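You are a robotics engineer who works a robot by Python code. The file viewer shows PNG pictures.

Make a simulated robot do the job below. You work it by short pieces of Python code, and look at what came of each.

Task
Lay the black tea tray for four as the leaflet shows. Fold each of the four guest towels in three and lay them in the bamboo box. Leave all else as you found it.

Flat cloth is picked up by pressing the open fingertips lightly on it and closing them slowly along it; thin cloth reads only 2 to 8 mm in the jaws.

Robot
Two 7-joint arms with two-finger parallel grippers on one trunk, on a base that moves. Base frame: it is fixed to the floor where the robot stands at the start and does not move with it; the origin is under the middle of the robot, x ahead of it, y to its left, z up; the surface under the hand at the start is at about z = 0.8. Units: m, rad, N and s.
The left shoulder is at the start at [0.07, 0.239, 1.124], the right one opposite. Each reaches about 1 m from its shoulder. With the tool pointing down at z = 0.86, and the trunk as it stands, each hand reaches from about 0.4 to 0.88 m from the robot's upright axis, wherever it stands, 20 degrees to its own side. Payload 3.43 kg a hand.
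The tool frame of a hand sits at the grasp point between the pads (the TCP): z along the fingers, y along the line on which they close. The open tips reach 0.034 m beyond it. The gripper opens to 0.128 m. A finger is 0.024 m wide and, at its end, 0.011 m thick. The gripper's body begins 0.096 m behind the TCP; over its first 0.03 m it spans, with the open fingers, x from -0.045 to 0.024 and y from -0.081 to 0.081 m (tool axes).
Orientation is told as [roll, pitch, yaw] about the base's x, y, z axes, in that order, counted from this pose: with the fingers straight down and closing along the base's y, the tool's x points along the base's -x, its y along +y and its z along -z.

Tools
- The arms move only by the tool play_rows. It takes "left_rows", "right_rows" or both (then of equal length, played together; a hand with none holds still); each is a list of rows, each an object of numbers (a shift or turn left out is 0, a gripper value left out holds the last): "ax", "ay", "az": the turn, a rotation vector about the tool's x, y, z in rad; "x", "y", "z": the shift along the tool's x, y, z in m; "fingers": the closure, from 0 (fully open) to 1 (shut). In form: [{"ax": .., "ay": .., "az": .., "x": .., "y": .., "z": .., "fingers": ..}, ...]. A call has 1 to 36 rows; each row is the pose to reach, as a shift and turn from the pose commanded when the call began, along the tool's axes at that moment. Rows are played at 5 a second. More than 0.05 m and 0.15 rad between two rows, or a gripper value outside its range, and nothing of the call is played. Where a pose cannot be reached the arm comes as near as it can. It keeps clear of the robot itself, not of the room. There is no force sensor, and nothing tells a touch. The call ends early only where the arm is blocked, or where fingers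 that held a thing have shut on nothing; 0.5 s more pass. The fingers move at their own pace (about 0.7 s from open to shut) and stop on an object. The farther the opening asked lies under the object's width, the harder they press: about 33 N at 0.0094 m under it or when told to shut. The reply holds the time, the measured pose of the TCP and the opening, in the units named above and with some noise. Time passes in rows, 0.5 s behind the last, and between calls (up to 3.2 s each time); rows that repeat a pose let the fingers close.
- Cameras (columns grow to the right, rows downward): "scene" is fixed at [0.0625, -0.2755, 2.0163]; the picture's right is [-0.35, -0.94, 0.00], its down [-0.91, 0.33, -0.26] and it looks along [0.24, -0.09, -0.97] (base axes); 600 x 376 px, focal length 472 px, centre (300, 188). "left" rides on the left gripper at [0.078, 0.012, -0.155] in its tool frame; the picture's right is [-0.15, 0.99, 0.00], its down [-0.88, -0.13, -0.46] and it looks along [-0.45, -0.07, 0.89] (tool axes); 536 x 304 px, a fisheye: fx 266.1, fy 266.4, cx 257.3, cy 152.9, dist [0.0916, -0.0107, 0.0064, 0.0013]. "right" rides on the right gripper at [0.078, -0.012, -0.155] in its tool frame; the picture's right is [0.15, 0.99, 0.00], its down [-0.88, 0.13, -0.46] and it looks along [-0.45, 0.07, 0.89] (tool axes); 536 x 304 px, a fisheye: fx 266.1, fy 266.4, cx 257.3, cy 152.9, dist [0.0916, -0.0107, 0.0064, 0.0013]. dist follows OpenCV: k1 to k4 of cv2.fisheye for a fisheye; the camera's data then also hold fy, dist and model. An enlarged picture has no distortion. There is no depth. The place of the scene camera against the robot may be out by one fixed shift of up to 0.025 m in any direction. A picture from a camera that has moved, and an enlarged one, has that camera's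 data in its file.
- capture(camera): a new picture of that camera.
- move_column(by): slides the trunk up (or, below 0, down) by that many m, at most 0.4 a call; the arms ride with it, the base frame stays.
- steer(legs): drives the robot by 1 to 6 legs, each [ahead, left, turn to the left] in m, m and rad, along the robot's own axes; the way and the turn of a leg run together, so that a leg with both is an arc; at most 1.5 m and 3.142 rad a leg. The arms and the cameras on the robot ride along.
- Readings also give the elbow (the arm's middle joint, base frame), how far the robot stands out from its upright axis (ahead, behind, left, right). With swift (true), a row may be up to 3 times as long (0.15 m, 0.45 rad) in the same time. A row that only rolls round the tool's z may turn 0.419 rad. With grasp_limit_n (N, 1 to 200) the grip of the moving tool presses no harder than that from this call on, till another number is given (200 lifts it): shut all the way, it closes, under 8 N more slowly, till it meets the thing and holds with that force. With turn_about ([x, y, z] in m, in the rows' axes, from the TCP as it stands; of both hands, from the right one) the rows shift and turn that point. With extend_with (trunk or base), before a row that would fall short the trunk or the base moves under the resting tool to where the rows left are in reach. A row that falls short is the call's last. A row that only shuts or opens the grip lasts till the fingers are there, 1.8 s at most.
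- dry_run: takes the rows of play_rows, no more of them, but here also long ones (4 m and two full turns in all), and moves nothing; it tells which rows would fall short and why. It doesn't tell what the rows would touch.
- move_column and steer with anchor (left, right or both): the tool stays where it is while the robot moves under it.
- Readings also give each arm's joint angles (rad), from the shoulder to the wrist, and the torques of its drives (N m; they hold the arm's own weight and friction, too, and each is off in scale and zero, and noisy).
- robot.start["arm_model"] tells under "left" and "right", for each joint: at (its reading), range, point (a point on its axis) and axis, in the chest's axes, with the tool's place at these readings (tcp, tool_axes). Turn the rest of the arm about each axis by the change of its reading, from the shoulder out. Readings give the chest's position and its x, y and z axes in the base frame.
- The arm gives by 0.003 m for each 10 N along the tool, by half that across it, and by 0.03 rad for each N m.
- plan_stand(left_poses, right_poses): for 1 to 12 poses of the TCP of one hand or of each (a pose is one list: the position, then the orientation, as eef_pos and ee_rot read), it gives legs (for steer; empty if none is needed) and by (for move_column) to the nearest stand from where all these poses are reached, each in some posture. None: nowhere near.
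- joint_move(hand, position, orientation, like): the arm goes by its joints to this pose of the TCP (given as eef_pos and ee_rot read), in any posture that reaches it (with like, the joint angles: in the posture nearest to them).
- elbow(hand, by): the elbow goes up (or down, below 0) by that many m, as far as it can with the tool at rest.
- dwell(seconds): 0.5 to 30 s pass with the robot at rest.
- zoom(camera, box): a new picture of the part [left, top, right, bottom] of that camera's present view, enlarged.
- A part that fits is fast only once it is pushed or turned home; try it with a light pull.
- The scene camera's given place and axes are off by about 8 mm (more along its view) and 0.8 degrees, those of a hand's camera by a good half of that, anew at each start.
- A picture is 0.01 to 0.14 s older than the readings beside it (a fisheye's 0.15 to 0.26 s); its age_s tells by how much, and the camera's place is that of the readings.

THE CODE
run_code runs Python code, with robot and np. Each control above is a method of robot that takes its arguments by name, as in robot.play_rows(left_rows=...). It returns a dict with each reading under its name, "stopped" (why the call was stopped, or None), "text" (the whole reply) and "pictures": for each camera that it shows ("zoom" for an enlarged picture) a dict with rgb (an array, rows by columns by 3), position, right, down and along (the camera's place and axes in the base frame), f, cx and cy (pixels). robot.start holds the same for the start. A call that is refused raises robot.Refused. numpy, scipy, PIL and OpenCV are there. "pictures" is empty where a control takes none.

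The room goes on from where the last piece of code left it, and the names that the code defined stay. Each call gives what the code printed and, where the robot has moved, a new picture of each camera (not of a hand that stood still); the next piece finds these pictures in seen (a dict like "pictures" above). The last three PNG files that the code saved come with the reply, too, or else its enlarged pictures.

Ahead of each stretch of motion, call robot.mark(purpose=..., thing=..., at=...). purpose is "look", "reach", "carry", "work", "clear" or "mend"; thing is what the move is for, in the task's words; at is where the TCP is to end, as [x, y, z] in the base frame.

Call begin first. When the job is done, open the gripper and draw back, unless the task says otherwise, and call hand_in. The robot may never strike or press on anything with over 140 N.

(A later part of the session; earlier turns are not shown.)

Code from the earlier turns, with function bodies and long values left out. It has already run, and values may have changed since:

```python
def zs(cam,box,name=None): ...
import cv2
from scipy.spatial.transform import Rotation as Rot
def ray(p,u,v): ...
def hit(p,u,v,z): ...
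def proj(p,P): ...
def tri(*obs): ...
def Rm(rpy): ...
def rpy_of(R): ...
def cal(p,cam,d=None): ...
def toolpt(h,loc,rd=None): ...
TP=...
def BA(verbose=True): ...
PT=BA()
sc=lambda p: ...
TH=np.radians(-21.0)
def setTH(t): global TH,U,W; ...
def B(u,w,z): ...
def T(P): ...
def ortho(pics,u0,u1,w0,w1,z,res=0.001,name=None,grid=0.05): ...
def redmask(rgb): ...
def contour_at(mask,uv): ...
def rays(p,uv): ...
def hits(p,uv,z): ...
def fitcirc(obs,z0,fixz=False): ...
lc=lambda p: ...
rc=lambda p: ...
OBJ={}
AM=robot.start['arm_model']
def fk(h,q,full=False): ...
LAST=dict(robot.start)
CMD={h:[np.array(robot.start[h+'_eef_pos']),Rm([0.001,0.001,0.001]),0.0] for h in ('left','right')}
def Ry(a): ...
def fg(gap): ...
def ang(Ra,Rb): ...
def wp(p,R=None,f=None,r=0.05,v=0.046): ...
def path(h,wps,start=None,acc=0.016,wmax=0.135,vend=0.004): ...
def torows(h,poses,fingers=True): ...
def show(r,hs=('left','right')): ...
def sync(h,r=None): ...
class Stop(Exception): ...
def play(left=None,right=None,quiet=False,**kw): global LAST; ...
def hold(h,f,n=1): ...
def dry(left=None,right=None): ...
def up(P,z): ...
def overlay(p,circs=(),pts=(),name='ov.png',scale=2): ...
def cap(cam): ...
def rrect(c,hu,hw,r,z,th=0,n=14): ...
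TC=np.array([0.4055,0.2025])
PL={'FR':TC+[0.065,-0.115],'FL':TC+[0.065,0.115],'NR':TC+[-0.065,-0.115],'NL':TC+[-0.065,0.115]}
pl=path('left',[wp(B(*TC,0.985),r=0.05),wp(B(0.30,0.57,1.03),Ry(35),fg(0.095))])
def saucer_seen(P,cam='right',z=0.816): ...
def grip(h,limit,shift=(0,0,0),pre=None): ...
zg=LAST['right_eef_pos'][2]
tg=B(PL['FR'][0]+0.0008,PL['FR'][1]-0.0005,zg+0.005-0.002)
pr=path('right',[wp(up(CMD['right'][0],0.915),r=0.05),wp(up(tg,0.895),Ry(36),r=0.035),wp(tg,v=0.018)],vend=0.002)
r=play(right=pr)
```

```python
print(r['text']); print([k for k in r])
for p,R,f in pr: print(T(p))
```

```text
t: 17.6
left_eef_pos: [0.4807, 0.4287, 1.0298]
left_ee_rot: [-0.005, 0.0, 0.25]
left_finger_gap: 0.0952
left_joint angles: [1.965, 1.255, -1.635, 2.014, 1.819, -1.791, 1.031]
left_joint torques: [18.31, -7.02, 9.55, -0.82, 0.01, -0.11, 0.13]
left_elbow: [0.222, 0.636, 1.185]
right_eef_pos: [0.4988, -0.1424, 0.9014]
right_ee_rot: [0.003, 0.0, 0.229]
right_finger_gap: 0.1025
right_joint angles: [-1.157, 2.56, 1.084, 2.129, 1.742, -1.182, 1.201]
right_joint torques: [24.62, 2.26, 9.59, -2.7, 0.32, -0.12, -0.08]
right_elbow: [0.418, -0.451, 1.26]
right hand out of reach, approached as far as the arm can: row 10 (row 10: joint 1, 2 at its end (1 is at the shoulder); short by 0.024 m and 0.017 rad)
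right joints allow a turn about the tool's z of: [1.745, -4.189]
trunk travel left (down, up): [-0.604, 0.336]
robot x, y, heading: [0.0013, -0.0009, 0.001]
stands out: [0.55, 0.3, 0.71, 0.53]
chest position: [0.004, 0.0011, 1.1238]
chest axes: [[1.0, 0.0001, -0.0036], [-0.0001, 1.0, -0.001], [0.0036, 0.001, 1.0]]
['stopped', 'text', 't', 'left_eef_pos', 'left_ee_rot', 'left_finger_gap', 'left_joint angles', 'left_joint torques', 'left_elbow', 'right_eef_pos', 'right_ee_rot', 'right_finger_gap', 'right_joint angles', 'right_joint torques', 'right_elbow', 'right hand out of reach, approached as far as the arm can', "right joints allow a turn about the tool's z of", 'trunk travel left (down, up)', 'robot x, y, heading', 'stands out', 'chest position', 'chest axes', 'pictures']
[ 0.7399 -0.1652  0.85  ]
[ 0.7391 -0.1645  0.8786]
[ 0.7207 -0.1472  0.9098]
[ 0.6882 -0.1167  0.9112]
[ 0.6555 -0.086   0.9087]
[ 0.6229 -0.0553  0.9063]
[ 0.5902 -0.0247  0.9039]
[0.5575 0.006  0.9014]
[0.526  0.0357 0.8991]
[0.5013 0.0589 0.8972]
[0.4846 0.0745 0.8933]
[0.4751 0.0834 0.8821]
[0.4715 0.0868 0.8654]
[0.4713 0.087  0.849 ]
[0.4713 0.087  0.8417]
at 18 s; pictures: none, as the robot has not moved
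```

```python
def play(left=None,right=None,quiet=False,**kw):
    global LAST
    D={h:list(x) for h,x in (('left',left),('right',right)) if x}
    N=max(len(x) for x in D.values())
    for h in D: D[h]+=[D[h][-1]]*(N-len(D[h]))
    k=int(np.ceil(N/36));m=int(np.ceil(N/k))
    for i in range(0,N,m):
        r=robot.play_rows(**{h+'_rows':torows(h,D[h][i:i+m]) for h in D},**kw);LAST=r
        for h in D: CMD[h]=list(D[h][i:i+m][-1])
        bad=[(k_,r[k_]) for k_ in r if 'reach' in k_ or 'short' in k_ or 'block' in k_]
        if r['stopped'] or bad:
            show(r,D);print(bad);
            for h in D: sync(h)
            raise Stop(str(r['stopped'])+str(bad))
    if not quiet: show(r,D)
    return r
sync('right')
LIM=np.array(AM['left']['range'])
def rod(ax,a):
    K=np.array([[0,-ax[2],ax[1]],[ax[2],0,-ax[0]],[-ax[1],ax[0],0]]);return np.eye(3)+np.sin(a)*K+(1-np.cos(a))*K@K
MOD={h:(np.array(AM[h]['axis'])/np.linalg.norm(AM[h]['axis'],axis=1)[:,None],np.array(AM[h]['point']),np.array(AM[h]['at']),np.array(AM[h]['tcp']),np.array(AM[h]['tool_axes']).T) for h in ('left','right')}
def fk2(h,q):
    A,Pp,at,tcp,TA=MOD[h];R=np.eye(3);t=np.zeros(3);pts=np.zeros((7,3));axs=np.zeros((7,3))
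    for i in range(7):
        pts[i]=R@Pp[i]+t;axs[i]=R@A[i];Ri=rod(A[i],q[i]-at[i]);t=R@(Pp[i]-Ri@Pp[i])+t;R=R@Ri
    return R@tcp+t,R@TA,pts,axs
def logR(R): return cv2.Rodrigues(R)[0].ravel()
def ik(h,P,R,q0,it=60,mar=0.04,pull=0.15):
    q=np.array(q0,float);lo=LIM[:,0]+mar;hi=LIM[:,1]-mar;q=np.clip(q,lo,hi)
    for k in range(it):
        p,Rr,pts,axs=fk2(h,q);e=np.concatenate([P-p,0.3*logR(R@Rr.T)])
        J=np.vstack([np.cross(axs,p-pts).T,0.3*axs.T])
        g=pull*(np.exp(-(q-lo)/0.2)-np.exp(-(hi-q)/0.2))*(k<it-15)
        free=np.ones(7)
        for _ in range(3):
            Jf=J*free;Ji=Jf.T@np.linalg.inv(Jf@Jf.T+2e-4*np.eye(6));dq=Ji@e+free*(g-Ji@(Jf@g))
            b=((q<=lo+1e-6)&(dq<0))|((q>=hi-1e-6)&(dq>0))
            if not b.any(): break
            free[b]=0
        dq*=min(1,0.25/max(np.abs(dq).max(),1e-9));q=np.clip(q+dq,lo,hi)
        if np.linalg.norm(e)<3e-4 and np.abs(dq).max()<2e-3: break
    p,Rr,pts,axs=fk2(h,q);return q,np.linalg.norm(np.concatenate([P-p,0.3*logR(R@Rr.T)])),pts
def standT(st): # (u,w,heading deg in table axes,chest z)
    return B(st[0],st[1],st[3]),Rot.from_euler('z',TH+np.radians(st[2])).as_matrix()
def check(h,st,poses,q0,pr=True):
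    c,C=standT(st);q=q0;out=[]
    for name,P,R in poses:
        q,e,pts=ik(h,C.T@(P-c),C.T@R,q);out.append((e,q,T(C@pts[3]+c)))
        if pr: print(h,name,'e %.3f'%e,q.round(2),'elb',T(C@pts[3]+c).round(2),'rob',(C.T@(P-c))[:2].round(2))
    return out
qR=LAST['right_joint angles'];qL=LAST['left_joint angles']
for hd in (29,33,37): check('right',(0,0,hd,1.124),[('FR',B(*PL['FR'],0.842),Ry(36))],qR)
for st in [(0.02,-0.34,20,1.124),(0.02,-0.34,10,1.124),(0.03,-0.30,15,1.124),(0.0,-0.38,15,1.124)]:
    print(st)
    check('right',st,[('s4up',up(OBJ['s4'],0.93),Ry(0)),('s4',up(OBJ['s4'],0.838),Ry(0))],qR)
    check('left',st,[('s2',up(OBJ['s2'],0.838),Ry(-40)),('FL',B(*PL['FL'],0.842),Ry(-36)),('s1',up(OBJ['s1'],0.838),Ry(-45)),('NL',B(*PL['NL'],0.842),Ry(-36))],qL)
```

```text
right FR e 0.026 [-1.11  2.53  0.86  2.28  1.59 -0.96  1.4 ] elb [ 0.58 -0.21  1.27] rob [ 0.45 -0.15]
right FR e 0.003 [-1.11  2.53  0.82  2.3   1.56 -0.97  1.49] elb [ 0.59 -0.17  1.27] rob [ 0.44 -0.18]
right FR e 0.000 [-1.05  2.48  0.73  2.35  1.53 -0.93  1.54] elb [ 0.6  -0.15  1.28] rob [ 0.43 -0.21]
(0.02, -0.34, 20, 1.124)
right s4up e 0.000 [-0.92  2.09  0.37  0.95  2.2  -1.3  -0.03] elb [ 0.47 -0.82  1.24] rob [ 0.56 -0.75]
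right s4 e 0.000 [-1.09  2.12  0.28  0.95  2.37 -1.1  -0.09] elb [ 0.49 -0.8   1.21] rob [ 0.56 -0.75]
left s2 e 0.000 [ 1.59  0.37 -1.74  1.56  1.59 -1.41  0.15] elb [0.34 0.17 1.13] rob [0.63 0.07]
left FL e 0.000 [ 1.61  0.97 -1.77  1.42  1.62 -1.41 -0.53] elb [0.14 0.32 1.13] rob [0.65 0.46]
left s1 e 0.000 [ 1.61  0.52 -1.77  2.04  1.52 -1.4   0.39] elb [0.3  0.22 1.13] rob [0.5 0.1]
left NL e 0.000 [ 1.67  1.28 -1.83  1.79  1.56 -1.41 -0.46] elb [0.01 0.34 1.13] rob [0.53 0.51]
(0.02, -0.34, 10, 1.124)
right s4up e 0.000 [-1.11  2.47  0.14  0.76  2.7  -1.24 -0.23] elb [ 0.48 -0.77  1.25] rob [ 0.68 -0.64]
right s4 e 0.027 [-1.11  2.49 -0.01  1.    2.82 -0.92 -0.25] elb [ 0.49 -0.76  1.25] rob [ 0.68 -0.64]
left s2 e 0.000 [ 1.6   0.61 -1.76  1.74  1.57 -1.4   0.25] elb [0.37 0.19 1.13] rob [0.61 0.18]
left FL e 0.000 [ 1.64  1.25 -1.79  1.56  1.59 -1.42 -0.5 ] elb [0.14 0.33 1.13] rob [0.56 0.57]
left s1 e 0.000 [ 1.61  0.74 -1.78  2.18  1.49 -1.41  0.48] elb [0.33 0.23 1.13] rob [0.48 0.18]
left NL e 0.000 [ 1.66  1.56 -1.79  1.89  1.53 -1.45 -0.47] elb [0.01 0.34 1.12] rob [0.43 0.59]
(0.03, -0.3, 15, 1.124)
right s4up e 0.000 [-1.05  2.2   0.39  0.8   2.33 -1.31 -0.17] elb [ 0.48 -0.78  1.23] rob [ 0.6  -0.74]
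right s4 e 0.012 [-1.11  2.31  0.    0.9   2.75 -1.01 -0.3 ] elb [ 0.5  -0.75  1.23] rob [ 0.6  -0.74]
left s2 e 0.000 [ 1.6   0.43 -1.75  1.69  1.58 -1.4   0.3 ] elb [0.38 0.2  1.13] rob [0.6  0.09]
left FL e 0.000 [ 1.64  1.13 -1.8   1.64  1.59 -1.41 -0.38] elb [0.14 0.37 1.13] rob [0.59 0.48]
left s1 e 0.000 [ 1.61  0.55 -1.77  2.14  1.5  -1.4   0.55] elb [0.35 0.24 1.13] rob [0.47 0.11]
left NL e 0.000 [ 1.7   1.43 -1.84  1.98  1.53 -1.43 -0.34] elb [0.01 0.38 1.13] rob [0.46 0.52]
(0.0, -0.38, 15, 1.124)
right s4up e 0.000 [-1.09  2.3   0.44  0.85  2.33 -1.29 -0.03] elb [ 0.47 -0.82  1.24] rob [ 0.65 -0.67]
right s4 e 0.016 [-1.11  2.44 -0.03  0.98  2.82 -0.95 -0.21] elb [ 0.49 -0.78  1.24] rob [ 0.65 -0.67]
left s2 e 0.000 [ 1.59  0.52 -1.75  1.56  1.59 -1.41  0.08] elb [0.33 0.15 1.13] rob [0.65 0.16]
left FL e 0.000 [ 1.61  1.06 -1.77  1.31  1.63 -1.42 -0.65] elb [0.14 0.28 1.13] rob [0.63 0.55]
left s1 e 0.000 [ 1.61  0.69 -1.77  2.04  1.52 -1.4   0.3 ] elb [0.28 0.2  1.13] rob [0.52 0.17]
left NL e 0.000 [ 1.67  1.37 -1.81  1.68  1.57 -1.42 -0.58] elb [0.01 0.3  1.13] rob [0.51 0.59]
at 18 s; pictures: none, as the robot has not moved
```

```python
robot.mark(purpose='mend',thing='first saucer: turn the base to bring its place on the tray into reach',at=CMD['right'][0].tolist())
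r=robot.steer(legs=[[0,0,0.26]],anchor='right');LAST=r
print(r['text'])
sync('left');sync('right')
c=saucer_seen(np.array(r['right_eef_pos']),z=r['right_eef_pos'][2]-0.0227)
R2=cap('right');overlay(R2,[(B(*TC,0.8935),0.029),(OBJ['s2'],0.052),(OBJ['s1'],0.052)],rrect(TC,0.139,0.194,0.024,0.814),'a.png')
```

```text
t: 20.4
left_eef_pos: [0.3544, 0.5372, 1.0302]
left_ee_rot: [-0.005, 0.0, 0.51]
left_finger_gap: 0.0952
left_joint angles: [1.965, 1.253, -1.635, 2.011, 1.819, -1.792, 1.031]
left_joint torques: [19.48, -7.29, 9.2, -1.23, 0.04, -0.2, 0.18]
left_elbow: [0.052, 0.672, 1.185]
right_eef_pos: [0.499, -0.144, 0.9012]
right_ee_rot: [0.007, 0.0, 0.232]
right_finger_gap: 0.1025
right_joint angles: [-1.052, 2.211, 0.967, 2.327, 1.677, -1.234, 1.314]
right_joint torques: [19.16, 8.67, 8.7, -1.73, 0.24, -0.07, -0.06]
right_elbow: [0.455, -0.466, 1.244]
trunk travel left (down, up): [-0.603, 0.337]
robot x, y, heading: [0.0018, 0.0028, 0.256]
stands out: [0.54, 0.3, 0.71, 0.65]
chest position: [0.0033, 0.0012, 1.1227]
chest axes: [[0.9663, 0.2573, -0.0031], [-0.2573, 0.9663, -0.0003], [0.0029, 0.0011, 1.0]]
saucer [0.517  0.0411 0.8785] r 0.0513 e 0.0004 off mm [-0.7 -0.5  0. ]
at 20 s; pictures: scene, left, a.png
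```

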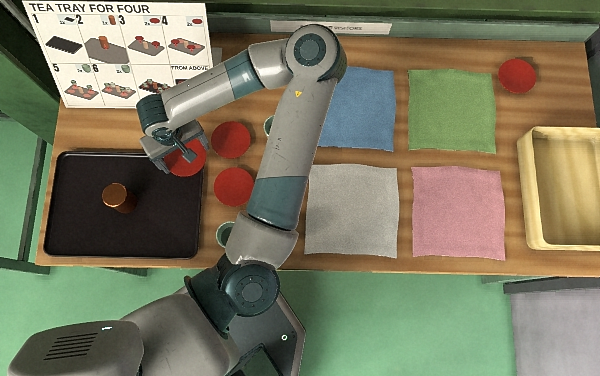

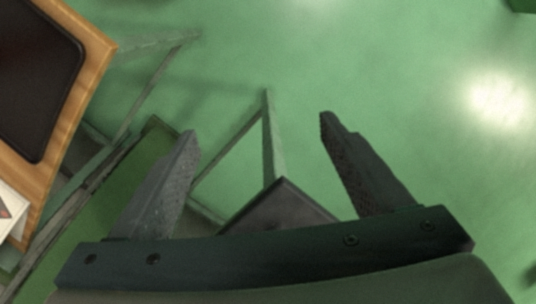

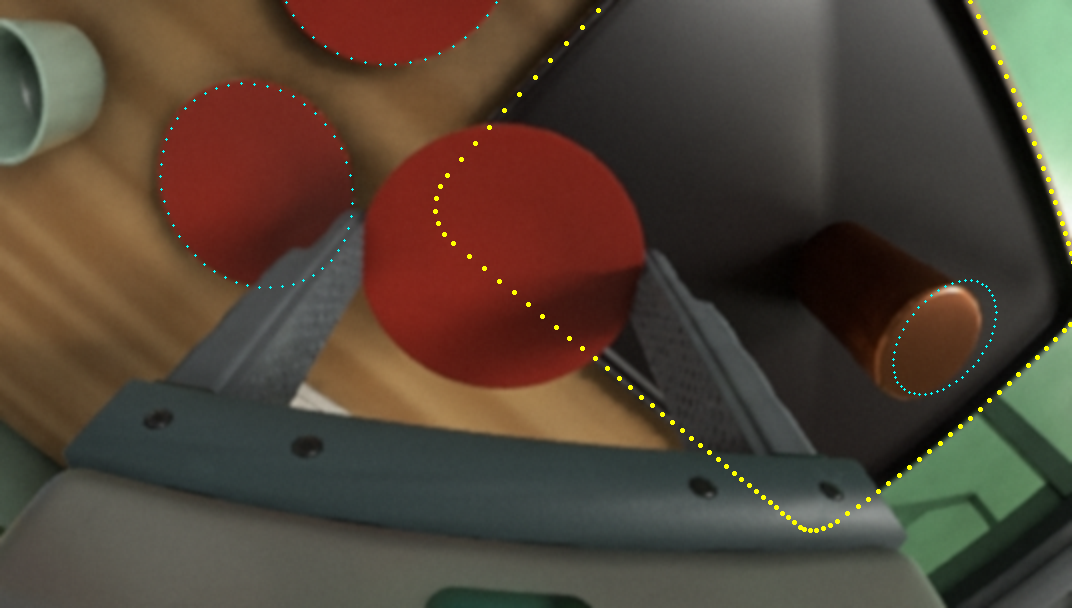

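```python
tg=B(PL['FR'][0]+0.0005,PL['FR'][1],0.8435)
robot.mark(purpose='carry',thing='first saucer to the far right of the tray',at=tg.tolist())
pr=path('right',[wp(up(tg,0.885),Ry(36),r=0.03),wp(tg,v=0.018)],vend=0.002)
rr=dry(right=pr)
if 'every row' in rr['text']:
    r=play(right=pr)
    c=saucer_seen(B(*PL['FR'],0),z=0.821)
```

```text
every row is in reach
right T [0.4709 0.0876 0.8439] err mm [-0.1  0.1  0.4] rot [ 0.     0.    -0.002] gap 0.1025 elbow [ 0.6  -0.17  1.26] q [-1.12  2.46  0.84  2.35  1.53 -1.03  1.55] tq [20.72, 5.45, 8.13, -1.17, 0.18, -0.07, -0.04]
t 22.1 stopped None chest [0.0035, 0.0018, 1.1226]
saucer [0.4722 0.0873 0.821 ] r 0.0533 e 0.0004 off mm [ 1.7 -0.2  0. ]
at 22 s; pictures: scene, right
```

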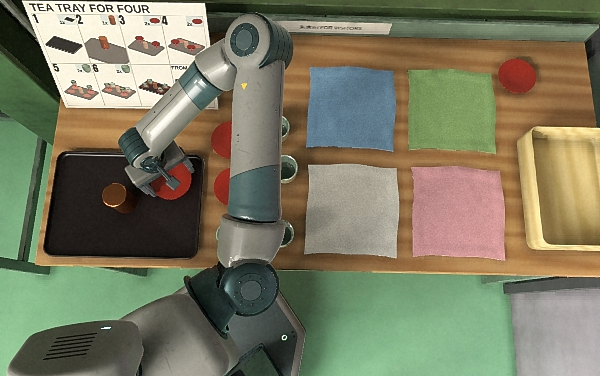

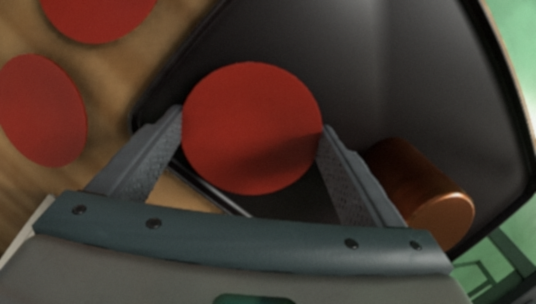

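```python
def stand_now(r=None):
    r=r or LAST;x,y,hd=r['robot x, y, heading'];t=T(np.array([x,y,0]));return (t[0],t[1],np.degrees(hd-TH),r['chest position'][2])
st=stand_now();print(st)
c,C=standT(st)
qa=check('right',st,[('up',B(0.48,0.07,0.99),Ry(36))],LAST['right_joint angles'])[0][1]
for rb in [(0.45,-0.62),(0.42,-0.58),(0.5,-0.62)]:
    P=c+C@np.array([rb[0],rb[1],0.99-st[3]])
    qb=check('right',st,[('end',P,Ry(15))],[1.8,1.1,-1.8,1.7,1.7,-1.6,0.3])[0][1];print(T(P))
    for t in np.linspace(0,1,9):
        p,R,pts,_=fk2('right',qa+(qb-qa)*t);print('   ',T(C@p+c).round(2),'tilt',np.degrees(np.arccos(-R[2,2])).round(0),'elb',T(C@pts[3]+c).round(2))
```

```text
(np.float64(0.0006940696929118413), np.float64(0.0032554980051262917), np.float64(35.36771955534907), 1.1226)
right up e 0.000 [-0.79  2.36  0.92  2.31  1.95 -1.2   1.27] elb [ 0.55 -0.24  1.34] rob [ 0.43 -0.22]
right end e 0.000 [ 2.    1.5  -1.76  1.72  1.64 -1.81  0.58] elb [ 0.49 -0.46  1.14] rob [ 0.45 -0.62]
[ 0.7265 -0.2419  0.99  ]
code31:11: RuntimeWarning: invalid value encountered in arccos
  p,R,pts,_=fk2('right',qa+(qb-qa)*t);print('   ',T(C@p+c).round(2),'tilt',np.degrees(np.arccos(-R[2,2])).round(0),'elb',T(C@pts[3]+c).round(2))
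    [0.48 0.07 0.99] tilt nan elb [ 0.55 -0.24  1.34]
    [ 0.57 -0.01  1.04] tilt 10.0 elb [ 0.5  -0.33  1.37]
    [ 0.63 -0.12  1.08] tilt 14.0 elb [ 0.44 -0.41  1.36]
    [ 0.65 -0.21  1.08] tilt 14.0 elb [ 0.4  -0.47  1.32]
    [ 0.66 -0.27  1.06] tilt 11.0 elb [ 0.38 -0.51  1.26]
    [ 0.67 -0.29  1.02] tilt 8.0 elb [ 0.39 -0.53  1.19]
    [ 0.68 -0.28  0.98] tilt 7.0 elb [ 0.42 -0.52  1.15]
    [ 0.7  -0.26  0.97] tilt 5.0 elb [ 0.45 -0.49  1.13]
    [ 0.73 -0.24  0.99] tilt nan elb [ 0.49 -0.46  1.14]
right end e 0.000 [ 2.01  1.55 -1.74  1.9   1.67 -1.83  0.72] elb [ 0.47 -0.48  1.14] rob [ 0.42 -0.58]
[ 0.6789 -0.2266  0.99  ]
    [0.48 0.07 0.99] tilt nan elb [ 0.55 -0.24  1.34]
    [ 0.56 -0.02  1.04] tilt 10.0 elb [ 0.5  -0.33  1.37]
    [ 0.61 -0.11  1.08] tilt 14.0 elb [ 0.44 -0.41  1.37]
    [ 0.63 -0.2   1.08] tilt 14.0 elb [ 0.4  -0.47  1.32]
    [ 0.63 -0.26  1.06] tilt 10.0 elb [ 0.37 -0.51  1.26]
    [ 0.63 -0.28  1.02] tilt 7.0 elb [ 0.38 -0.53  1.2 ]
    [ 0.64 -0.27  0.99] tilt 6.0 elb [ 0.4  -0.53  1.15]
    [ 0.66 -0.24  0.98] tilt 4.0 elb [ 0.44 -0.5   1.13]
    [ 0.68 -0.23  0.99] tilt nan elb [ 0.47 -0.48  1.14]
right end e 0.000 [ 2.02  1.38 -1.84  1.58  1.66 -1.74  0.55] elb [ 0.52 -0.43  1.16] rob [ 0.5  -0.62]
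[ 0.7673 -0.2129  0.99  ]
    [0.48 0.07 0.99] tilt nan elb [ 0.55 -0.24  1.34]
    [ 0.58 -0.02  1.04] tilt 9.0 elb [ 0.5  -0.33  1.37]
    [ 0.64 -0.12  1.08] tilt 13.0 elb [ 0.44 -0.42  1.35]
    [ 0.67 -0.21  1.07] tilt 12.0 elb [ 0.41 -0.48  1.3 ]
    [ 0.68 -0.26  1.04] tilt 10.0 elb [ 0.4  -0.51  1.23]
    [ 0.69 -0.27  0.99] tilt 10.0 elb [ 0.41 -0.52  1.17]
    [ 0.71 -0.25  0.96] tilt 10.0 elb [ 0.45 -0.5   1.14]
    [ 0.74 -0.23  0.96] tilt 7.0 elb [ 0.49 -0.46  1.13]
    [ 0.77 -0.21  0.99] tilt nan elb [ 0.52 -0.43  1.16]
at 22 s; pictures: none, as the robot has not moved
```

```python
qRg=[1.8,1.0,-1.8,1.3,1.7,-1.5,0.3];qLg=[1.64,0.5,-1.76,1.6,1.6,-1.4,0.3]
import time;t0=time.time()
for st in [(0.02,-0.34,20,1.124),(0.0,-0.32,28,1.124),(-0.02,-0.33,30,1.124),(0.0,-0.30,35,1.124),(-0.02,-0.33,36,1.124),(-0.03,-0.35,30,1.124)]:
    o=check('right',st,[('s4',up(OBJ['s4'],0.838),Ry(0)),('mid',B(0.5,-0.3,0.93),Ry(20)),('NRup',B(*PL['NR'],0.92),Ry(36)),('NR',B(*PL['NR'],0.842),Ry(36))],qRg,False)
    o2=check('left',st,[('s2',up(OBJ['s2'],0.838),Ry(-40)),('FL',B(*PL['FL'],0.842),Ry(-36)),('s1',up(OBJ['s1'],0.838),Ry(-45)),('NL',B(*PL['NL'],0.842),Ry(-36))]+[(k,up(OBJ[k],0.86),Ry(0)) for k in ('c1','c2','c3','c4')],qLg,False)
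    print(st,'R',[(round(e,3),round(q[1],2),round(q[3],2)) for e,q,_ in o]);print('   L',[(round(float(e),3),round(float(q[1]),2),round(float(q[3]),2)) for e,q,_ in o2])
print(time.time()-t0)
```

```text
(0.02, -0.34, 20, 1.124) R [(np.float64(0.0), np.float64(1.21), np.float64(0.94)), (np.float64(0.0), np.float64(0.62), np.float64(2.19)), (np.float64(0.008), np.float64(-0.36), np.float64(1.32)), (np.float64(0.008), np.float64(-0.36), np.float64(1.32))]
   L [(0.0, 0.36, 1.56), (0.0, 0.97, 1.42), (0.0, 0.52, 2.04), (0.0, 1.28, 1.79), (0.0, 0.64, 2.47), (0.0, 0.26, 2.39), (0.0, 0.19, 1.85), (0.0, 0.11, 1.44)]
(0.0, -0.32, 28, 1.124) R [(np.float64(0.0), np.float64(1.36), np.float64(0.84)), (np.float64(0.0), np.float64(0.86), np.float64(2.28)), (np.float64(0.0), np.float64(-0.16), np.float64(1.48)), (np.float64(0.0), np.float64(-0.17), np.float64(1.48))]
   L [(0.0, 0.1, 1.32), (0.0, 0.69, 1.27), (0.0, 0.28, 1.86), (0.0, 1.0, 1.7), (0.0, 0.42, 2.3), (0.0, 0.09, 2.21), (0.0, -0.03, 1.64), (0.0, -0.15, 1.16)]
(-0.02, -0.33, 30, 1.124) R [(np.float64(0.0), np.float64(1.35), np.float64(0.75)), (np.float64(0.0), np.float64(0.89), np.float64(2.24)), (np.float64(0.0), np.float64(-0.12), np.float64(1.45)), (np.float64(0.0), np.float64(-0.13), np.float64(1.45))]
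   L [(0.0, 0.02, 1.18), (0.0, 0.58, 1.1), (0.0, 0.23, 1.75), (0.0, 0.91, 1.58), (0.0, 0.39, 2.21), (0.0, 0.07, 2.14), (0.0, -0.07, 1.54), (0.0, -0.23, 1.01)]
(0.0, -0.3, 35, 1.124) R [(np.float64(0.0), np.float64(1.53), np.float64(0.8)), (np.float64(0.0), np.float64(1.09), np.float64(2.4)), (np.float64(0.0), np.float64(0.02), np.float64(1.67)), (np.float64(0.0), np.float64(0.01), np.float64(1.67))]
   L [(0.0, -0.1, 1.17), (0.0, 0.5, 1.17), (0.0, 0.1, 1.75), (0.0, 0.81, 1.64), (0.0, 0.24, 2.21), (0.0, -0.07, 2.11), (0.0, -0.21, 1.51), (0.0, -0.36, 0.98)]
(-0.02, -0.33, 36, 1.124) R [(np.float64(0.0), np.float64(1.51), np.float64(0.8)), (np.float64(0.0), np.float64(1.04), np.float64(2.31)), (np.float64(0.0), np.float64(0.01), np.float64(1.55)), (np.float64(0.0), np.float64(-0.01), np.float64(1.55))]
   L [(0.0, -0.13, 1.03), (0.0, 0.4, 0.94), (0.0, 0.1, 1.66), (0.0, 0.74, 1.48), (0.0, 0.28, 2.13), (0.0, -0.02, 2.07), (0.0, -0.2, 1.44), (0.005, -0.36, 0.88)]
(-0.03, -0.35, 30, 1.124) R [(np.float64(0.0), np.float64(1.32), np.float64(0.76)), (np.float64(0.0), np.float64(0.85), np.float64(2.18)), (np.float64(0.0), np.float64(-0.16), np.float64(1.35)), (np.float64(0.0), np.float64(-0.17), np.float64(1.34))]
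   L [(0.0, 0.02, 1.11), (0.0, 0.54, 0.98), (0.0, 0.25, 1.71), (0.0, 0.88, 1.49), (0.0, 0.43, 2.18), (0.0, 0.12, 2.12), (0.0, -0.05, 1.51), (0.0, -0.22, 0.96)]
0.16225290298461914
at 22 s; pictures: none, as the robot has not moved
```

```python
robot.mark(purpose='clear',thing='first saucer',at=B(0.48,0.07,0.99).tolist())
play(right=hold('right',fg(0.116)),quiet=True)
pr=path('right',[wp(up(CMD['right'][0],0.91),r=0.03),wp(B(0.49,0.05,0.99),f=0)],vend=0.01)
r=play(right=pr)
st=stand_now();c,C=standT(st);P=c+C@np.array([0.50,-0.63,1.01-st[3]]);print(T(P))
qb=check('right',st,[('end',P,Ry(15))],[1.8,1.1,-1.8,1.7,1.7,-1.6,0.3])[0][1]
robot.mark(purpose='reach',thing='far saucer',at=P.tolist())
r=robot.joint_move(hand='right',position=P.tolist(),orientation=rpy_of(Ry(15)).tolist(),like=qb.tolist());LAST=r
CMD['right'][0]=P;CMD['right'][1]=Ry(15);show(r,['right'])
```

```text
right T [0.4893 0.0502 0.99  ] err mm [-0.7  0.2  0. ] rot [-0.002 -0.001 -0.002] gap 0.1257 elbow [ 0.56 -0.27  1.32] q [-0.79  2.29  0.95  2.34  1.94 -1.25  1.26] tq [17.19, 12.21, 8.83, -4.04, 0.23, -0.08, -0.02]
t 25.1 stopped None chest [0.0032, 0.0015, 1.1224]
[ 0.7731 -0.2211  1.01  ]
right end e 0.000 [ 2.11  1.37 -1.9   1.54  1.67 -1.77  0.52] elb [ 0.52 -0.43  1.17] rob [ 0.5  -0.63]
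right T [ 0.7726 -0.2207  1.0105] err mm [-0.5  0.4  0.5] rot [ 0.002 -0.002 -0.004] gap 0.1257 elbow [ 0.52 -0.43  1.16] q [ 2.03  1.39 -1.78  1.57  1.65 -1.81  0.55] tq [13.57, -15.88, 10.9, -1.32, 0.24, -0.06, -0.07]
t 34.2 stopped None chest [0.0032, 0.0004, 1.1233]
at 34 s; pictures: scene, right
```

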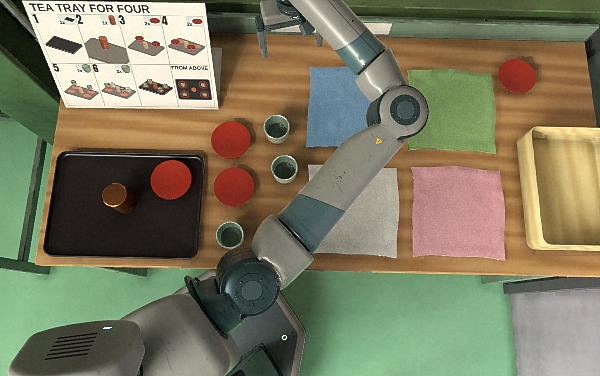

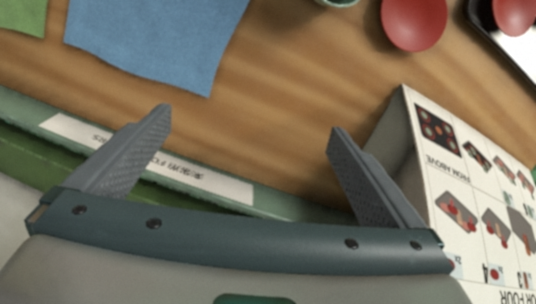

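```python
def leg_to(u,w,hd):
    st=stand_now();dth=np.radians(hd-st[2]);a=np.radians(st[2])+dth/2
    d=np.array([u-st[0],w-st[1]]);k=1/np.sinc(dth/2/np.pi)
    return [float(k*(d[0]*np.cos(a)+d[1]*np.sin(a))),float(k*(-d[0]*np.sin(a)+d[1]*np.cos(a))),float(dth)]
def drive(u,w,hd,**kw):
    global LAST
    lg=leg_to(u,w,hd);print('leg',np.round(lg,3))
    r=robot.steer(legs=[lg],**kw);LAST=r;sync('left');sync('right');print(np.round(stand_now(),3),r['stopped'],[ (k,r[k]) for k in r if 'bump' in k or 'short' in k]);show(r);return r
robot.mark(purpose='reach',thing='far saucer and the other saucers',at=B(0.735,-0.645,1.01).tolist())
r=drive(-0.01,-0.335,29)
zt=zs('scene',[35,140,215,266])
overlay(sc(zt),[(B(*PL['FR'],0.821),0.052),(B(*TC,0.888),0.0295)],rrect(TC,0.139,0.194,0.024,0.814),'a.png')
```

```text
leg [-0.189 -0.281 -0.111]
[-0.015 -0.346 29.294  1.123] None []
left T [0.194  0.2636 1.0311] err mm [0. 0. 0.] rot [0. 0. 0.] gap 0.0952 elbow [-0.13  0.32  1.19] q [ 1.98  1.25 -1.65  2.01  1.82 -1.79  1.03] tq [18.26, -7.41, 9.53, -1.79, -0.08, -0.12, 0.14]
right T [ 0.7316 -0.6463  1.0099] err mm [0. 0. 0.] rot [0. 0. 0.] gap 0.1257 elbow [ 0.46 -0.83  1.16] q [ 2.03  1.39 -1.78  1.57  1.65 -1.81  0.54] tq [13.81, -16.77, 11.03, -1.25, 0.3, -0.07, -0.08]
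t 36.9 stopped None chest [-0.1316, -0.3179, 1.1233]
at 37 s; pictures: scene, right, left, a.png
```

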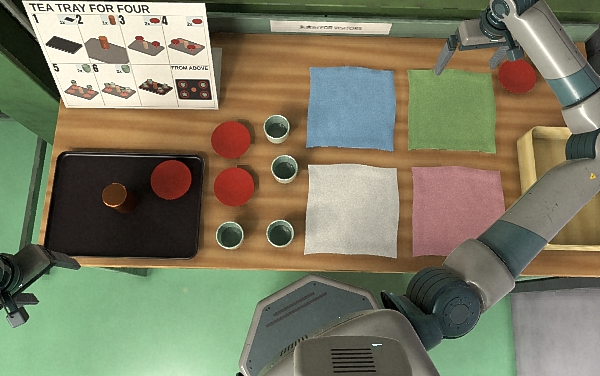

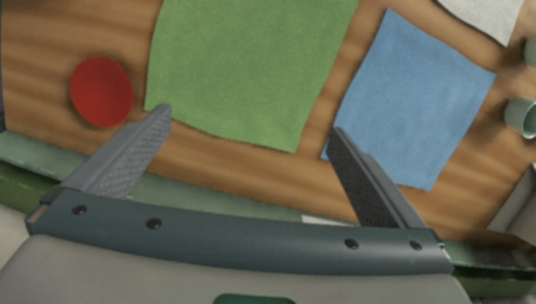

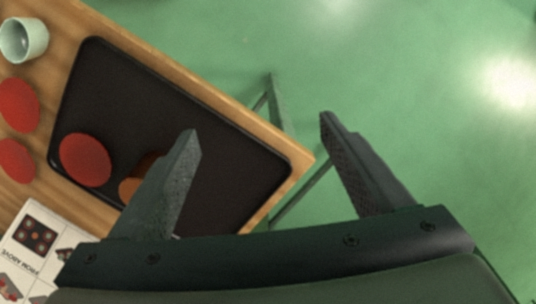

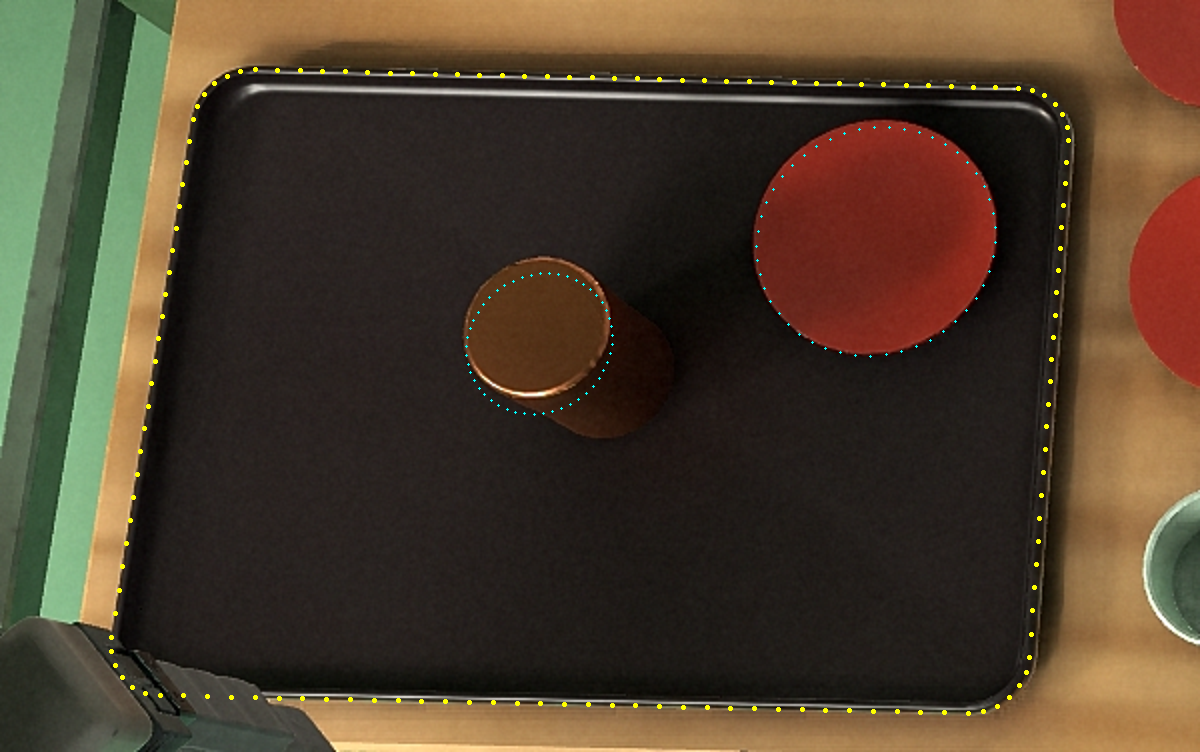

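```python
c4_=saucer_seen(OBJ['s4']);saucer_seen(B(*PL['FR'],0),'left',0.821);saucer_seen(OBJ['s1'],'left')
zall=sc(zs('scene',[290,55,510,265]))
R3=cap('right');overlay(R3,[(OBJ['s4'],0.052)],[PT[k] for k in TP],'a.png')
pl=path('left',[wp(B(0.52,-0.02,0.99),Ry(-25),0,r=0.1),wp(up(OBJ['s2'],0.93),Ry(-40),r=0.03),wp(up(OBJ['s2'],0.89),v=0.03)])
pr=path('right',[wp(up(OBJ['s4'],0.95),Ry(5),0,r=0.05),wp(up(OBJ['s4'],0.89),v=0.03)])
rr=dry(left=pl,right=pr);print(len(pl),len(pr))
```

```text
saucer [ 0.8011 -0.8582  0.816 ] r 0.0509 e 0.0005 off mm [ 0.6 -3.5  0. ]
saucer [0.4711 0.0854 0.821 ] r 0.0542 e 0.0015 off mm [ 0.6 -2.1  0. ]
saucer [ 0.4563 -0.0781  0.816 ] r 0.0489 e 0.0008 off mm [-2.  -1.6  0. ]
every row is in reach
16 10
at 37 s; pictures: scene, a.png
```

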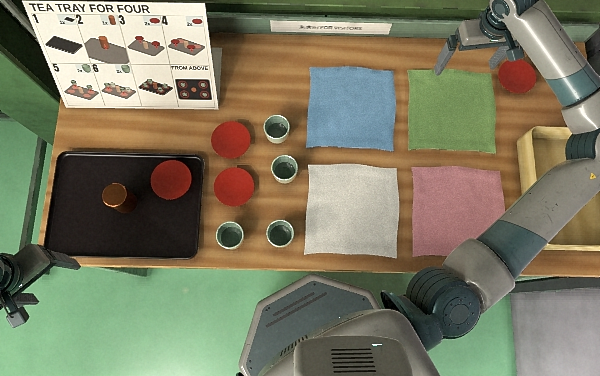

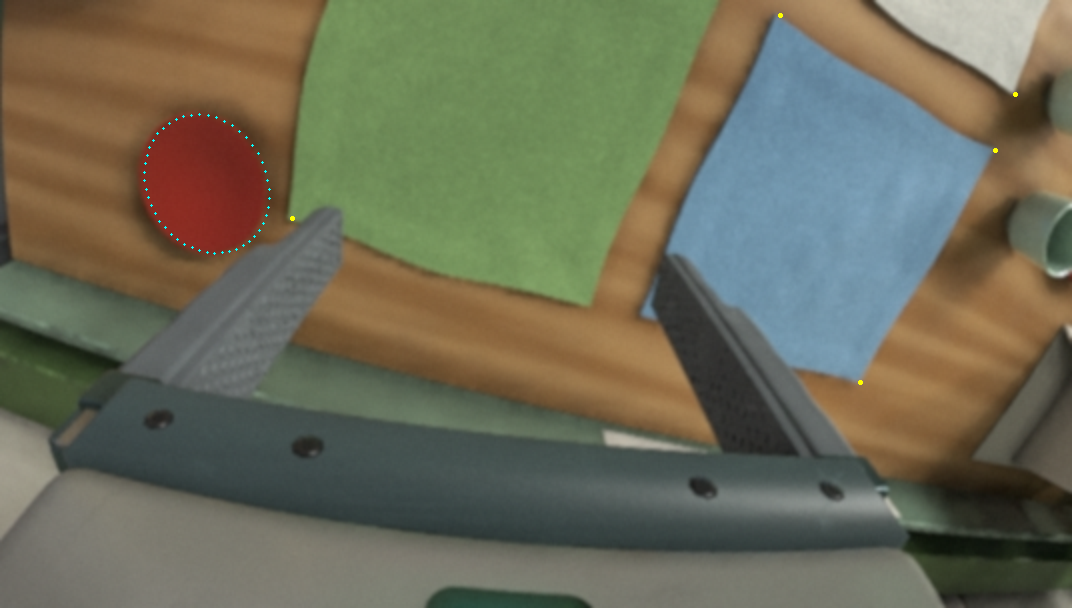

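```python
OBJ['s4']=B(0.801,-0.857,0.816);s2=OBJ['s2']+B(-0.0005,-0.001,0)
pl=path('left',[wp(B(0.50,0.02,1.0),Ry(-25),0,r=0.1),wp(up(s2,0.92),Ry(-40),r=0.035),wp(up(s2,0.838),v=0.022)],vend=0.003)
pr=path('right',[wp(up(OBJ['s4'],0.93),Ry(55),0,r=0.04),wp(up(OBJ['s4'],0.838),v=0.022)],vend=0.003)
rr=dry(left=pl,right=pr)
if 'every row' in rr['text']:
    robot.mark(purpose='reach',thing='second saucer (left hand) and far saucer (right hand)',at=up(s2,0.838).tolist())
    r=play(left=pl,right=pr)
    a=saucer_seen(np.array(r['left_eef_pos']),'left');b=saucer_seen(np.array(r['right_eef_pos']),'right')
```

```text
every row is in reach
left T [ 0.5876 -0.0605  0.8376] err mm [-0.6  1.4 -0.4] rot [0.002 0.001 0.   ] gap 0.1271 elbow [0.3  0.12 1.12] q [ 1.57  0.1  -1.71  1.27  1.61 -1.44 -0.04] tq [33.43, 0.84, 9.53, 0.08, -0.05, -0.19, 0.15]
right T [ 0.8014 -0.8567  0.838 ] err mm [0.4 0.3 0. ] rot [-0.003  0.001 -0.004] gap 0.1257 elbow [ 0.46 -0.83  1.13] q [ 1.67  1.4  -1.88  0.91  1.71 -1.41 -0.94] tq [13.58, -2.98, 8.87, -1.85, 0.14, -0.17, -0.04]
t 42.2 stopped None chest [-0.1297, -0.3196, 1.1249]
saucer [ 0.5825 -0.0641  0.816 ] r 0.0459 e 0.0062 off mm [-5.1 -3.6  0. ]
saucer [ 0.8016 -0.857   0.816 ] r 0.0517 e 0.0003 off mm [ 0.3 -0.3  0. ]
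at 42 s; pictures: scene, right, left
```

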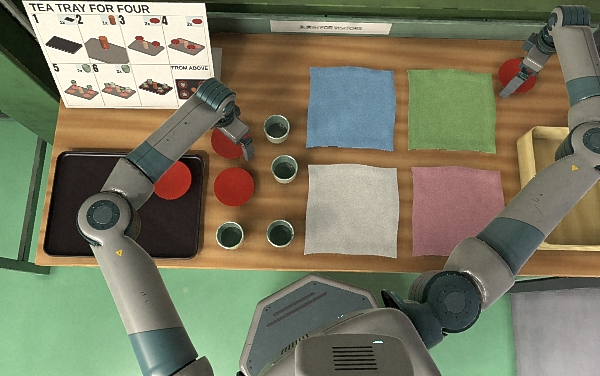

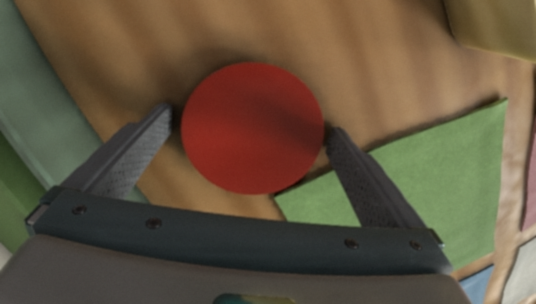

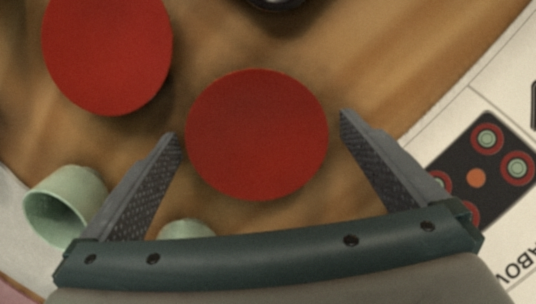

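```python
from scipy.ndimage import map_coordinates,gaussian_filter1d
def radial(p,P,r,z,feat,span=0.014,sign=-1):
    th=np.linspace(0,2*np.pi,72,endpoint=False);rs=np.arange(r-span,r+span,0.0004)
    Q=up(P,z)+rs[None,:,None]*np.stack([np.cos(th),np.sin(th),0*th],1)[:,None,:];uv=proj(p,Q)
    v=map_coordinates(feat,[uv[...,1],uv[...,0]],order=1,mode='nearest');g=sign*gaussian_filter1d(v,2,axis=1,order=1)
    k=g.argmax(1);s=g.max(1);ok=s>0.35*np.percentile(s,75)
    return uv[np.arange(72),k][ok]
def saucer_seen(P,cam='right',z=0.816,p=None):
    p=p or cap(cam);f=p['rgb'].astype(float);feat=(f[...,0]-f[...,1])/(f[...,0]+f[...,1]+40)
    c=up(P,z)
    for span in (0.02,0.007):
        c,r_,e=fitcirc([(p,radial(p,c,0.052,z,feat,span))],z,True)
    print('saucer',T(c),'r %.4f e %.4f'%(r_,e),'off mm',((T(c)-T(up(P,z)))*1000).round(1));return c
a=saucer_seen(np.array(r['left_eef_pos']),'left');b=saucer_seen(np.array(r['right_eef_pos']),'right');s1=saucer_seen(OBJ['s1'],'left')
dl=a-np.array(r['left_eef_pos']);dl[2]=0
if np.linalg.norm(dl)<0.006:
    rows=[(CMD['left'][0]+dl,CMD['left'][1],fg(0.12)),(CMD['left'][0]+dl,CMD['left'][1],1.0)]
    r=play(left=rows,right=hold('right',fg(0.12))+hold('right',1.0),grasp_limit_n=14)
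```

```text
saucer [ 0.5873 -0.0621  0.816 ] r 0.0531 e 0.0001 off mm [-0.3 -1.6  0. ]
saucer [ 0.8016 -0.8564  0.816 ] r 0.0530 e 0.0004 off mm [0.2 0.4 0. ]
saucer [ 0.457  -0.0773  0.816 ] r 0.0535 e 0.0002 off mm [-1.3 -0.8  0. ]
left T [ 0.5871 -0.0622  0.838 ] err mm [-0.8  1.3  0. ] rot [0.004 0.    0.   ] gap 0.1039 elbow [0.3  0.12 1.12] q [ 1.57  0.09 -1.71  1.27  1.6  -1.44 -0.04] tq [33.94, -0.38, 9.54, 0.06, 0.05, -0.16, 0.2]
right T [ 0.8009 -0.8568  0.8388] err mm [-0.1  0.2  0.8] rot [-0.002 -0.001 -0.004] gap 0.1053 elbow [ 0.46 -0.83  1.13] q [ 1.67  1.4  -1.87  0.91  1.71 -1.41 -0.94] tq [11.95, -5.16, 8.61, -2.26, 0.29, 0.03, -0.05]
t 43.9 stopped None chest [-0.1301, -0.3194, 1.125]
at 44 s; pictures: scene, right, left
```

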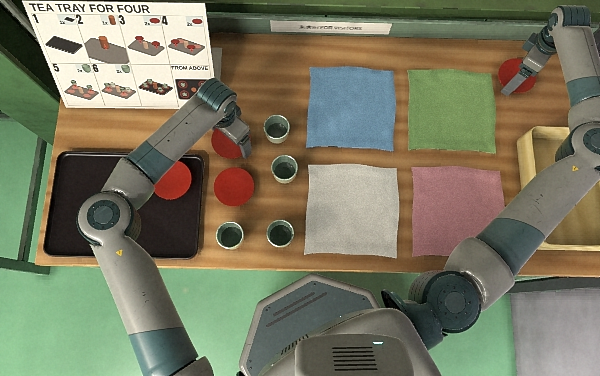

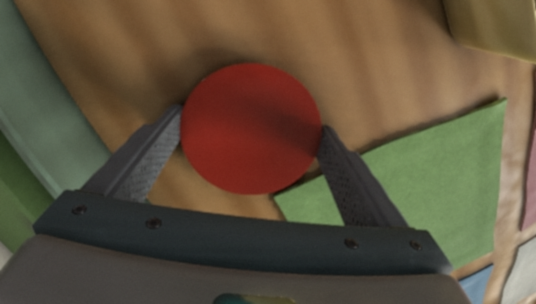

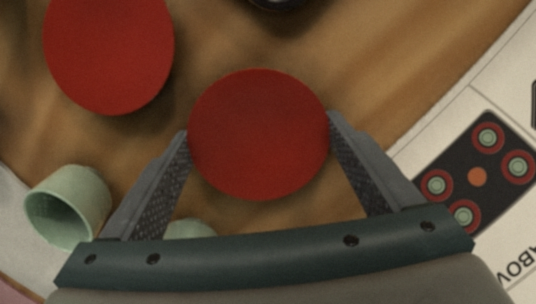

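```python
tg=B(PL['FL'][0]+0.0005,PL['FL'][1]-0.001,0.8425)
pl=path('left',[wp(up(CMD['left'][0],0.935),r=0.06),wp(up(tg,0.955),Ry(-46),r=0.05),wp(tg,v=0.024)],vend=0.002)
pr=path('right',[wp(up(CMD['right'][0],0.925),r=0.06),wp(B(0.50,-0.42,0.94),Ry(45))])
rr=dry(left=pl,right=pr)
if 'every row' in rr['text']:
    robot.mark(purpose='carry',thing='second saucer to the far left of the tray; far saucer toward the tray',at=tg.tolist())
    r=play(left=pl,right=pr)
    a=saucer_seen(B(*PL['FL'],0),'left',0.821)
    Lp=cap('left');overlay(Lp,[(B(*PL['FL'],0.821),0.052)],rrect(TC,0.139,0.194,0.024,0.814),'a.png')
```

```text
every row is in reach
left T [0.4699 0.3186 0.8429] err mm [-1.1  2.1  0.4] rot [ 0.004 -0.002  0.002] gap 0.1039 elbow [0.13 0.28 1.12] q [ 1.55  0.64 -1.66  1.14  1.6  -1.47 -0.82] tq [31.38, -0.33, 7.89, 0.81, 0.22, -0.07, 0.18]
right T [ 0.4997 -0.4197  0.9398] err mm [-0.3  0.3 -0.2] rot [ 0.003 -0.001 -0.   ] gap 0.1053 elbow [ 0.52 -0.76  1.18] q [ 1.91  1.18 -1.78  2.4   1.73 -1.54  0.94] tq [14.85, -6.98, 9.07, -2.49, 0.18, -0.09, -0.03]
t 48.6 stopped None chest [-0.1302, -0.317, 1.1239]
saucer [0.471  0.3179 0.821 ] r 0.0546 e 0.0004 off mm [0.5 0.4 0. ]
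at 49 s; pictures: scene, right, left, a.png
```

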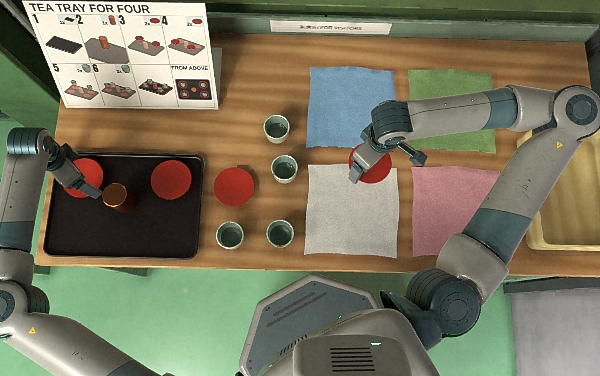

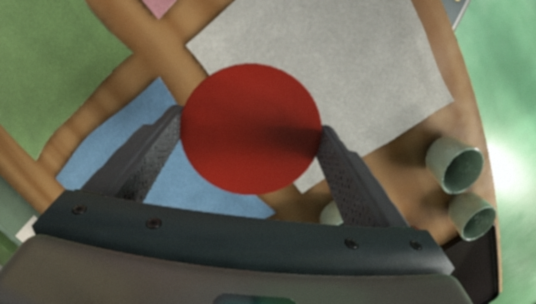

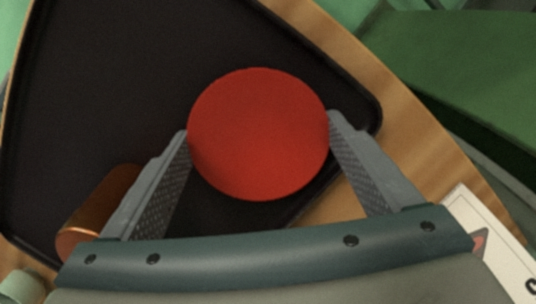

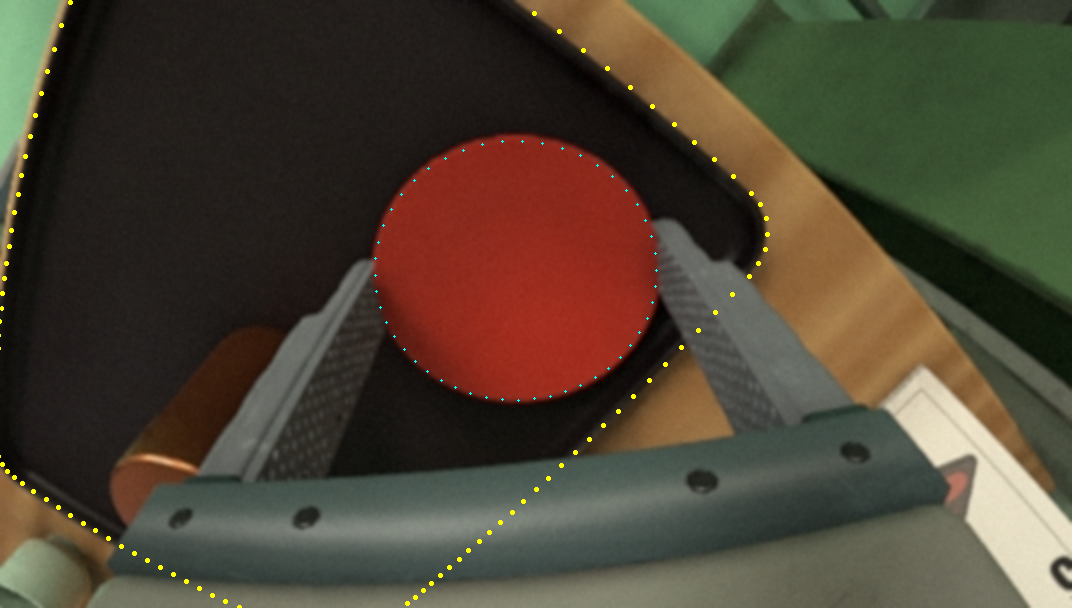

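```python
robot.mark(purpose='clear',thing='second saucer',at=up(CMD['left'][0],0.95).tolist())
play(left=hold('left',fg(0.116)),quiet=True)
t1=up(s1,0.838)+B(0.0008,-0.001,0)
pl=path('left',[wp(up(CMD['left'][0],0.97),r=0.045),wp(up(t1,0.955),Ry(-45),0,r=0.06),wp(t1,v=0.026)],vend=0.003)
rr=dry(left=pl)
if 'every row' in rr['text']:
    robot.mark(purpose='reach',thing='third saucer',at=t1.tolist())
    r=play(left=pl)
    a=saucer_seen(np.array(r['left_eef_pos']),'left')
    dl=a-np.array(r['left_eef_pos']);dl[2]=0
    if np.linalg.norm(dl)<0.005: r=grip('left',14,dl if np.linalg.norm(dl)>0.0015 else (0,0,0),fg(0.12))
```

```text
every row is in reach
left T [ 0.4569 -0.0777  0.8377] err mm [-0.9  0.6 -0.3] rot [ 0.001 -0.002 -0.003] gap 0.128 elbow [0.25 0.19 1.12] q [ 1.58  0.3  -1.72  1.82  1.54 -1.43  0.22] tq [29.83, 0.72, 9.91, 0.56, -0.08, -0.1, 0.19]
t 53.8 stopped None chest [-0.13, -0.3181, 1.1234]
saucer [ 0.4564 -0.0771  0.816 ] r 0.0525 e 0.0001 off mm [-0.5  0.7  0. ]
left T [ 0.4572 -0.0772  0.8377] err mm [-0.6  1.1 -0.3] rot [ 0.004  0.002 -0.003] gap 0.1047 elbow [0.25 0.19 1.12] q [ 1.58  0.29 -1.72  1.82  1.55 -1.43  0.22] tq [30.59, 0.47, 10.24, 0.37, 0.08, -0.15, 0.11]
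t 55.8 stopped None chest [-0.13, -0.3182, 1.1234]
at 56 s; pictures: scene, left
```

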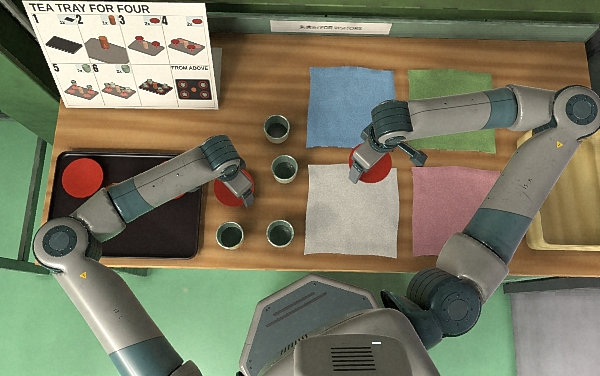

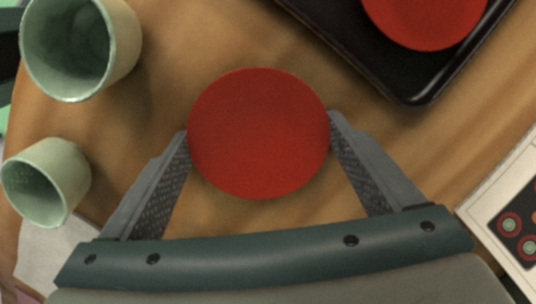

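```python
tl=B(PL['NL'][0]+0.001,PL['NL'][1]-0.0015,0.8425);tr=B(PL['NR'][0]+0.0005,PL['NR'][1]-0.0005,0.8432)
pl=path('left',[wp(up(CMD['left'][0],0.96),r=0.07),wp(up(tl,0.965),Ry(-42),r=0.045),wp(tl,v=0.026)],vend=0.002)
pr=hold('right',1.0,6)+path('right',[wp(up(tr,0.945),Ry(42),r=0.05),wp(tr,v=0.026)],vend=0.002)
n=max(len(pl),len(pr));print(len(pl),len(pr),[round(float(np.linalg.norm((pl[min(i,len(pl)-1)][0]-pr[min(i,len(pr)-1)][0])[:2])),2) for i in range(n)])
rr=dry(left=pl,right=pr)
if 'every row' in rr['text']:
    robot.mark(purpose='carry',thing='third and fourth saucer to the near places of the tray',at=tr.tolist())
    r=play(left=pl,right=pr)
    a=saucer_seen(B(*PL['NL'],0),'left',0.821);b=saucer_seen(B(*PL['NR'],0),'right',0.821)
```

```text
18 24 [0.34, 0.34, 0.35, 0.38, 0.43, 0.47, 0.5, 0.52, 0.52, 0.52, 0.52, 0.51, 0.48, 0.45, 0.4, 0.36, 0.31, 0.27, 0.25, 0.23, 0.23, 0.23, 0.23, 0.23]
every row is in reach
left T [0.34   0.3187 0.8426] err mm [-1.5  2.7  0.1] rot [0.002 0.001 0.001] gap 0.1047 elbow [0.   0.32 1.12] q [ 1.58  0.96 -1.7   1.6   1.57 -1.45 -0.61] tq [25.24, -0.02, 9.19, 0.24, 0.04, 0.18, 0.09]
right T [0.3411 0.089  0.8435] err mm [0.1 2.  0.3] rot [-0.002  0.005  0.003] gap 0.1053 elbow [ 0.47 -0.22  1.16] q [ 1.67 -0.19 -1.81  1.4   1.71 -1.33  1.34] tq [25.96, 2.72, 10.33, -1.9, 0.05, -0.09, -0.03]
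t 60.9 stopped None chest [-0.1304, -0.3141, 1.1243]
saucer [0.3401 0.3185 0.821 ] r 0.0546 e 0.0003 off mm [-0.4  1.   0. ]
saucer [0.3427 0.0891 0.821 ] r 0.0544 e 0.0002 off mm [2.2 1.6 0. ]
at 61 s; pictures: scene, right, left
```

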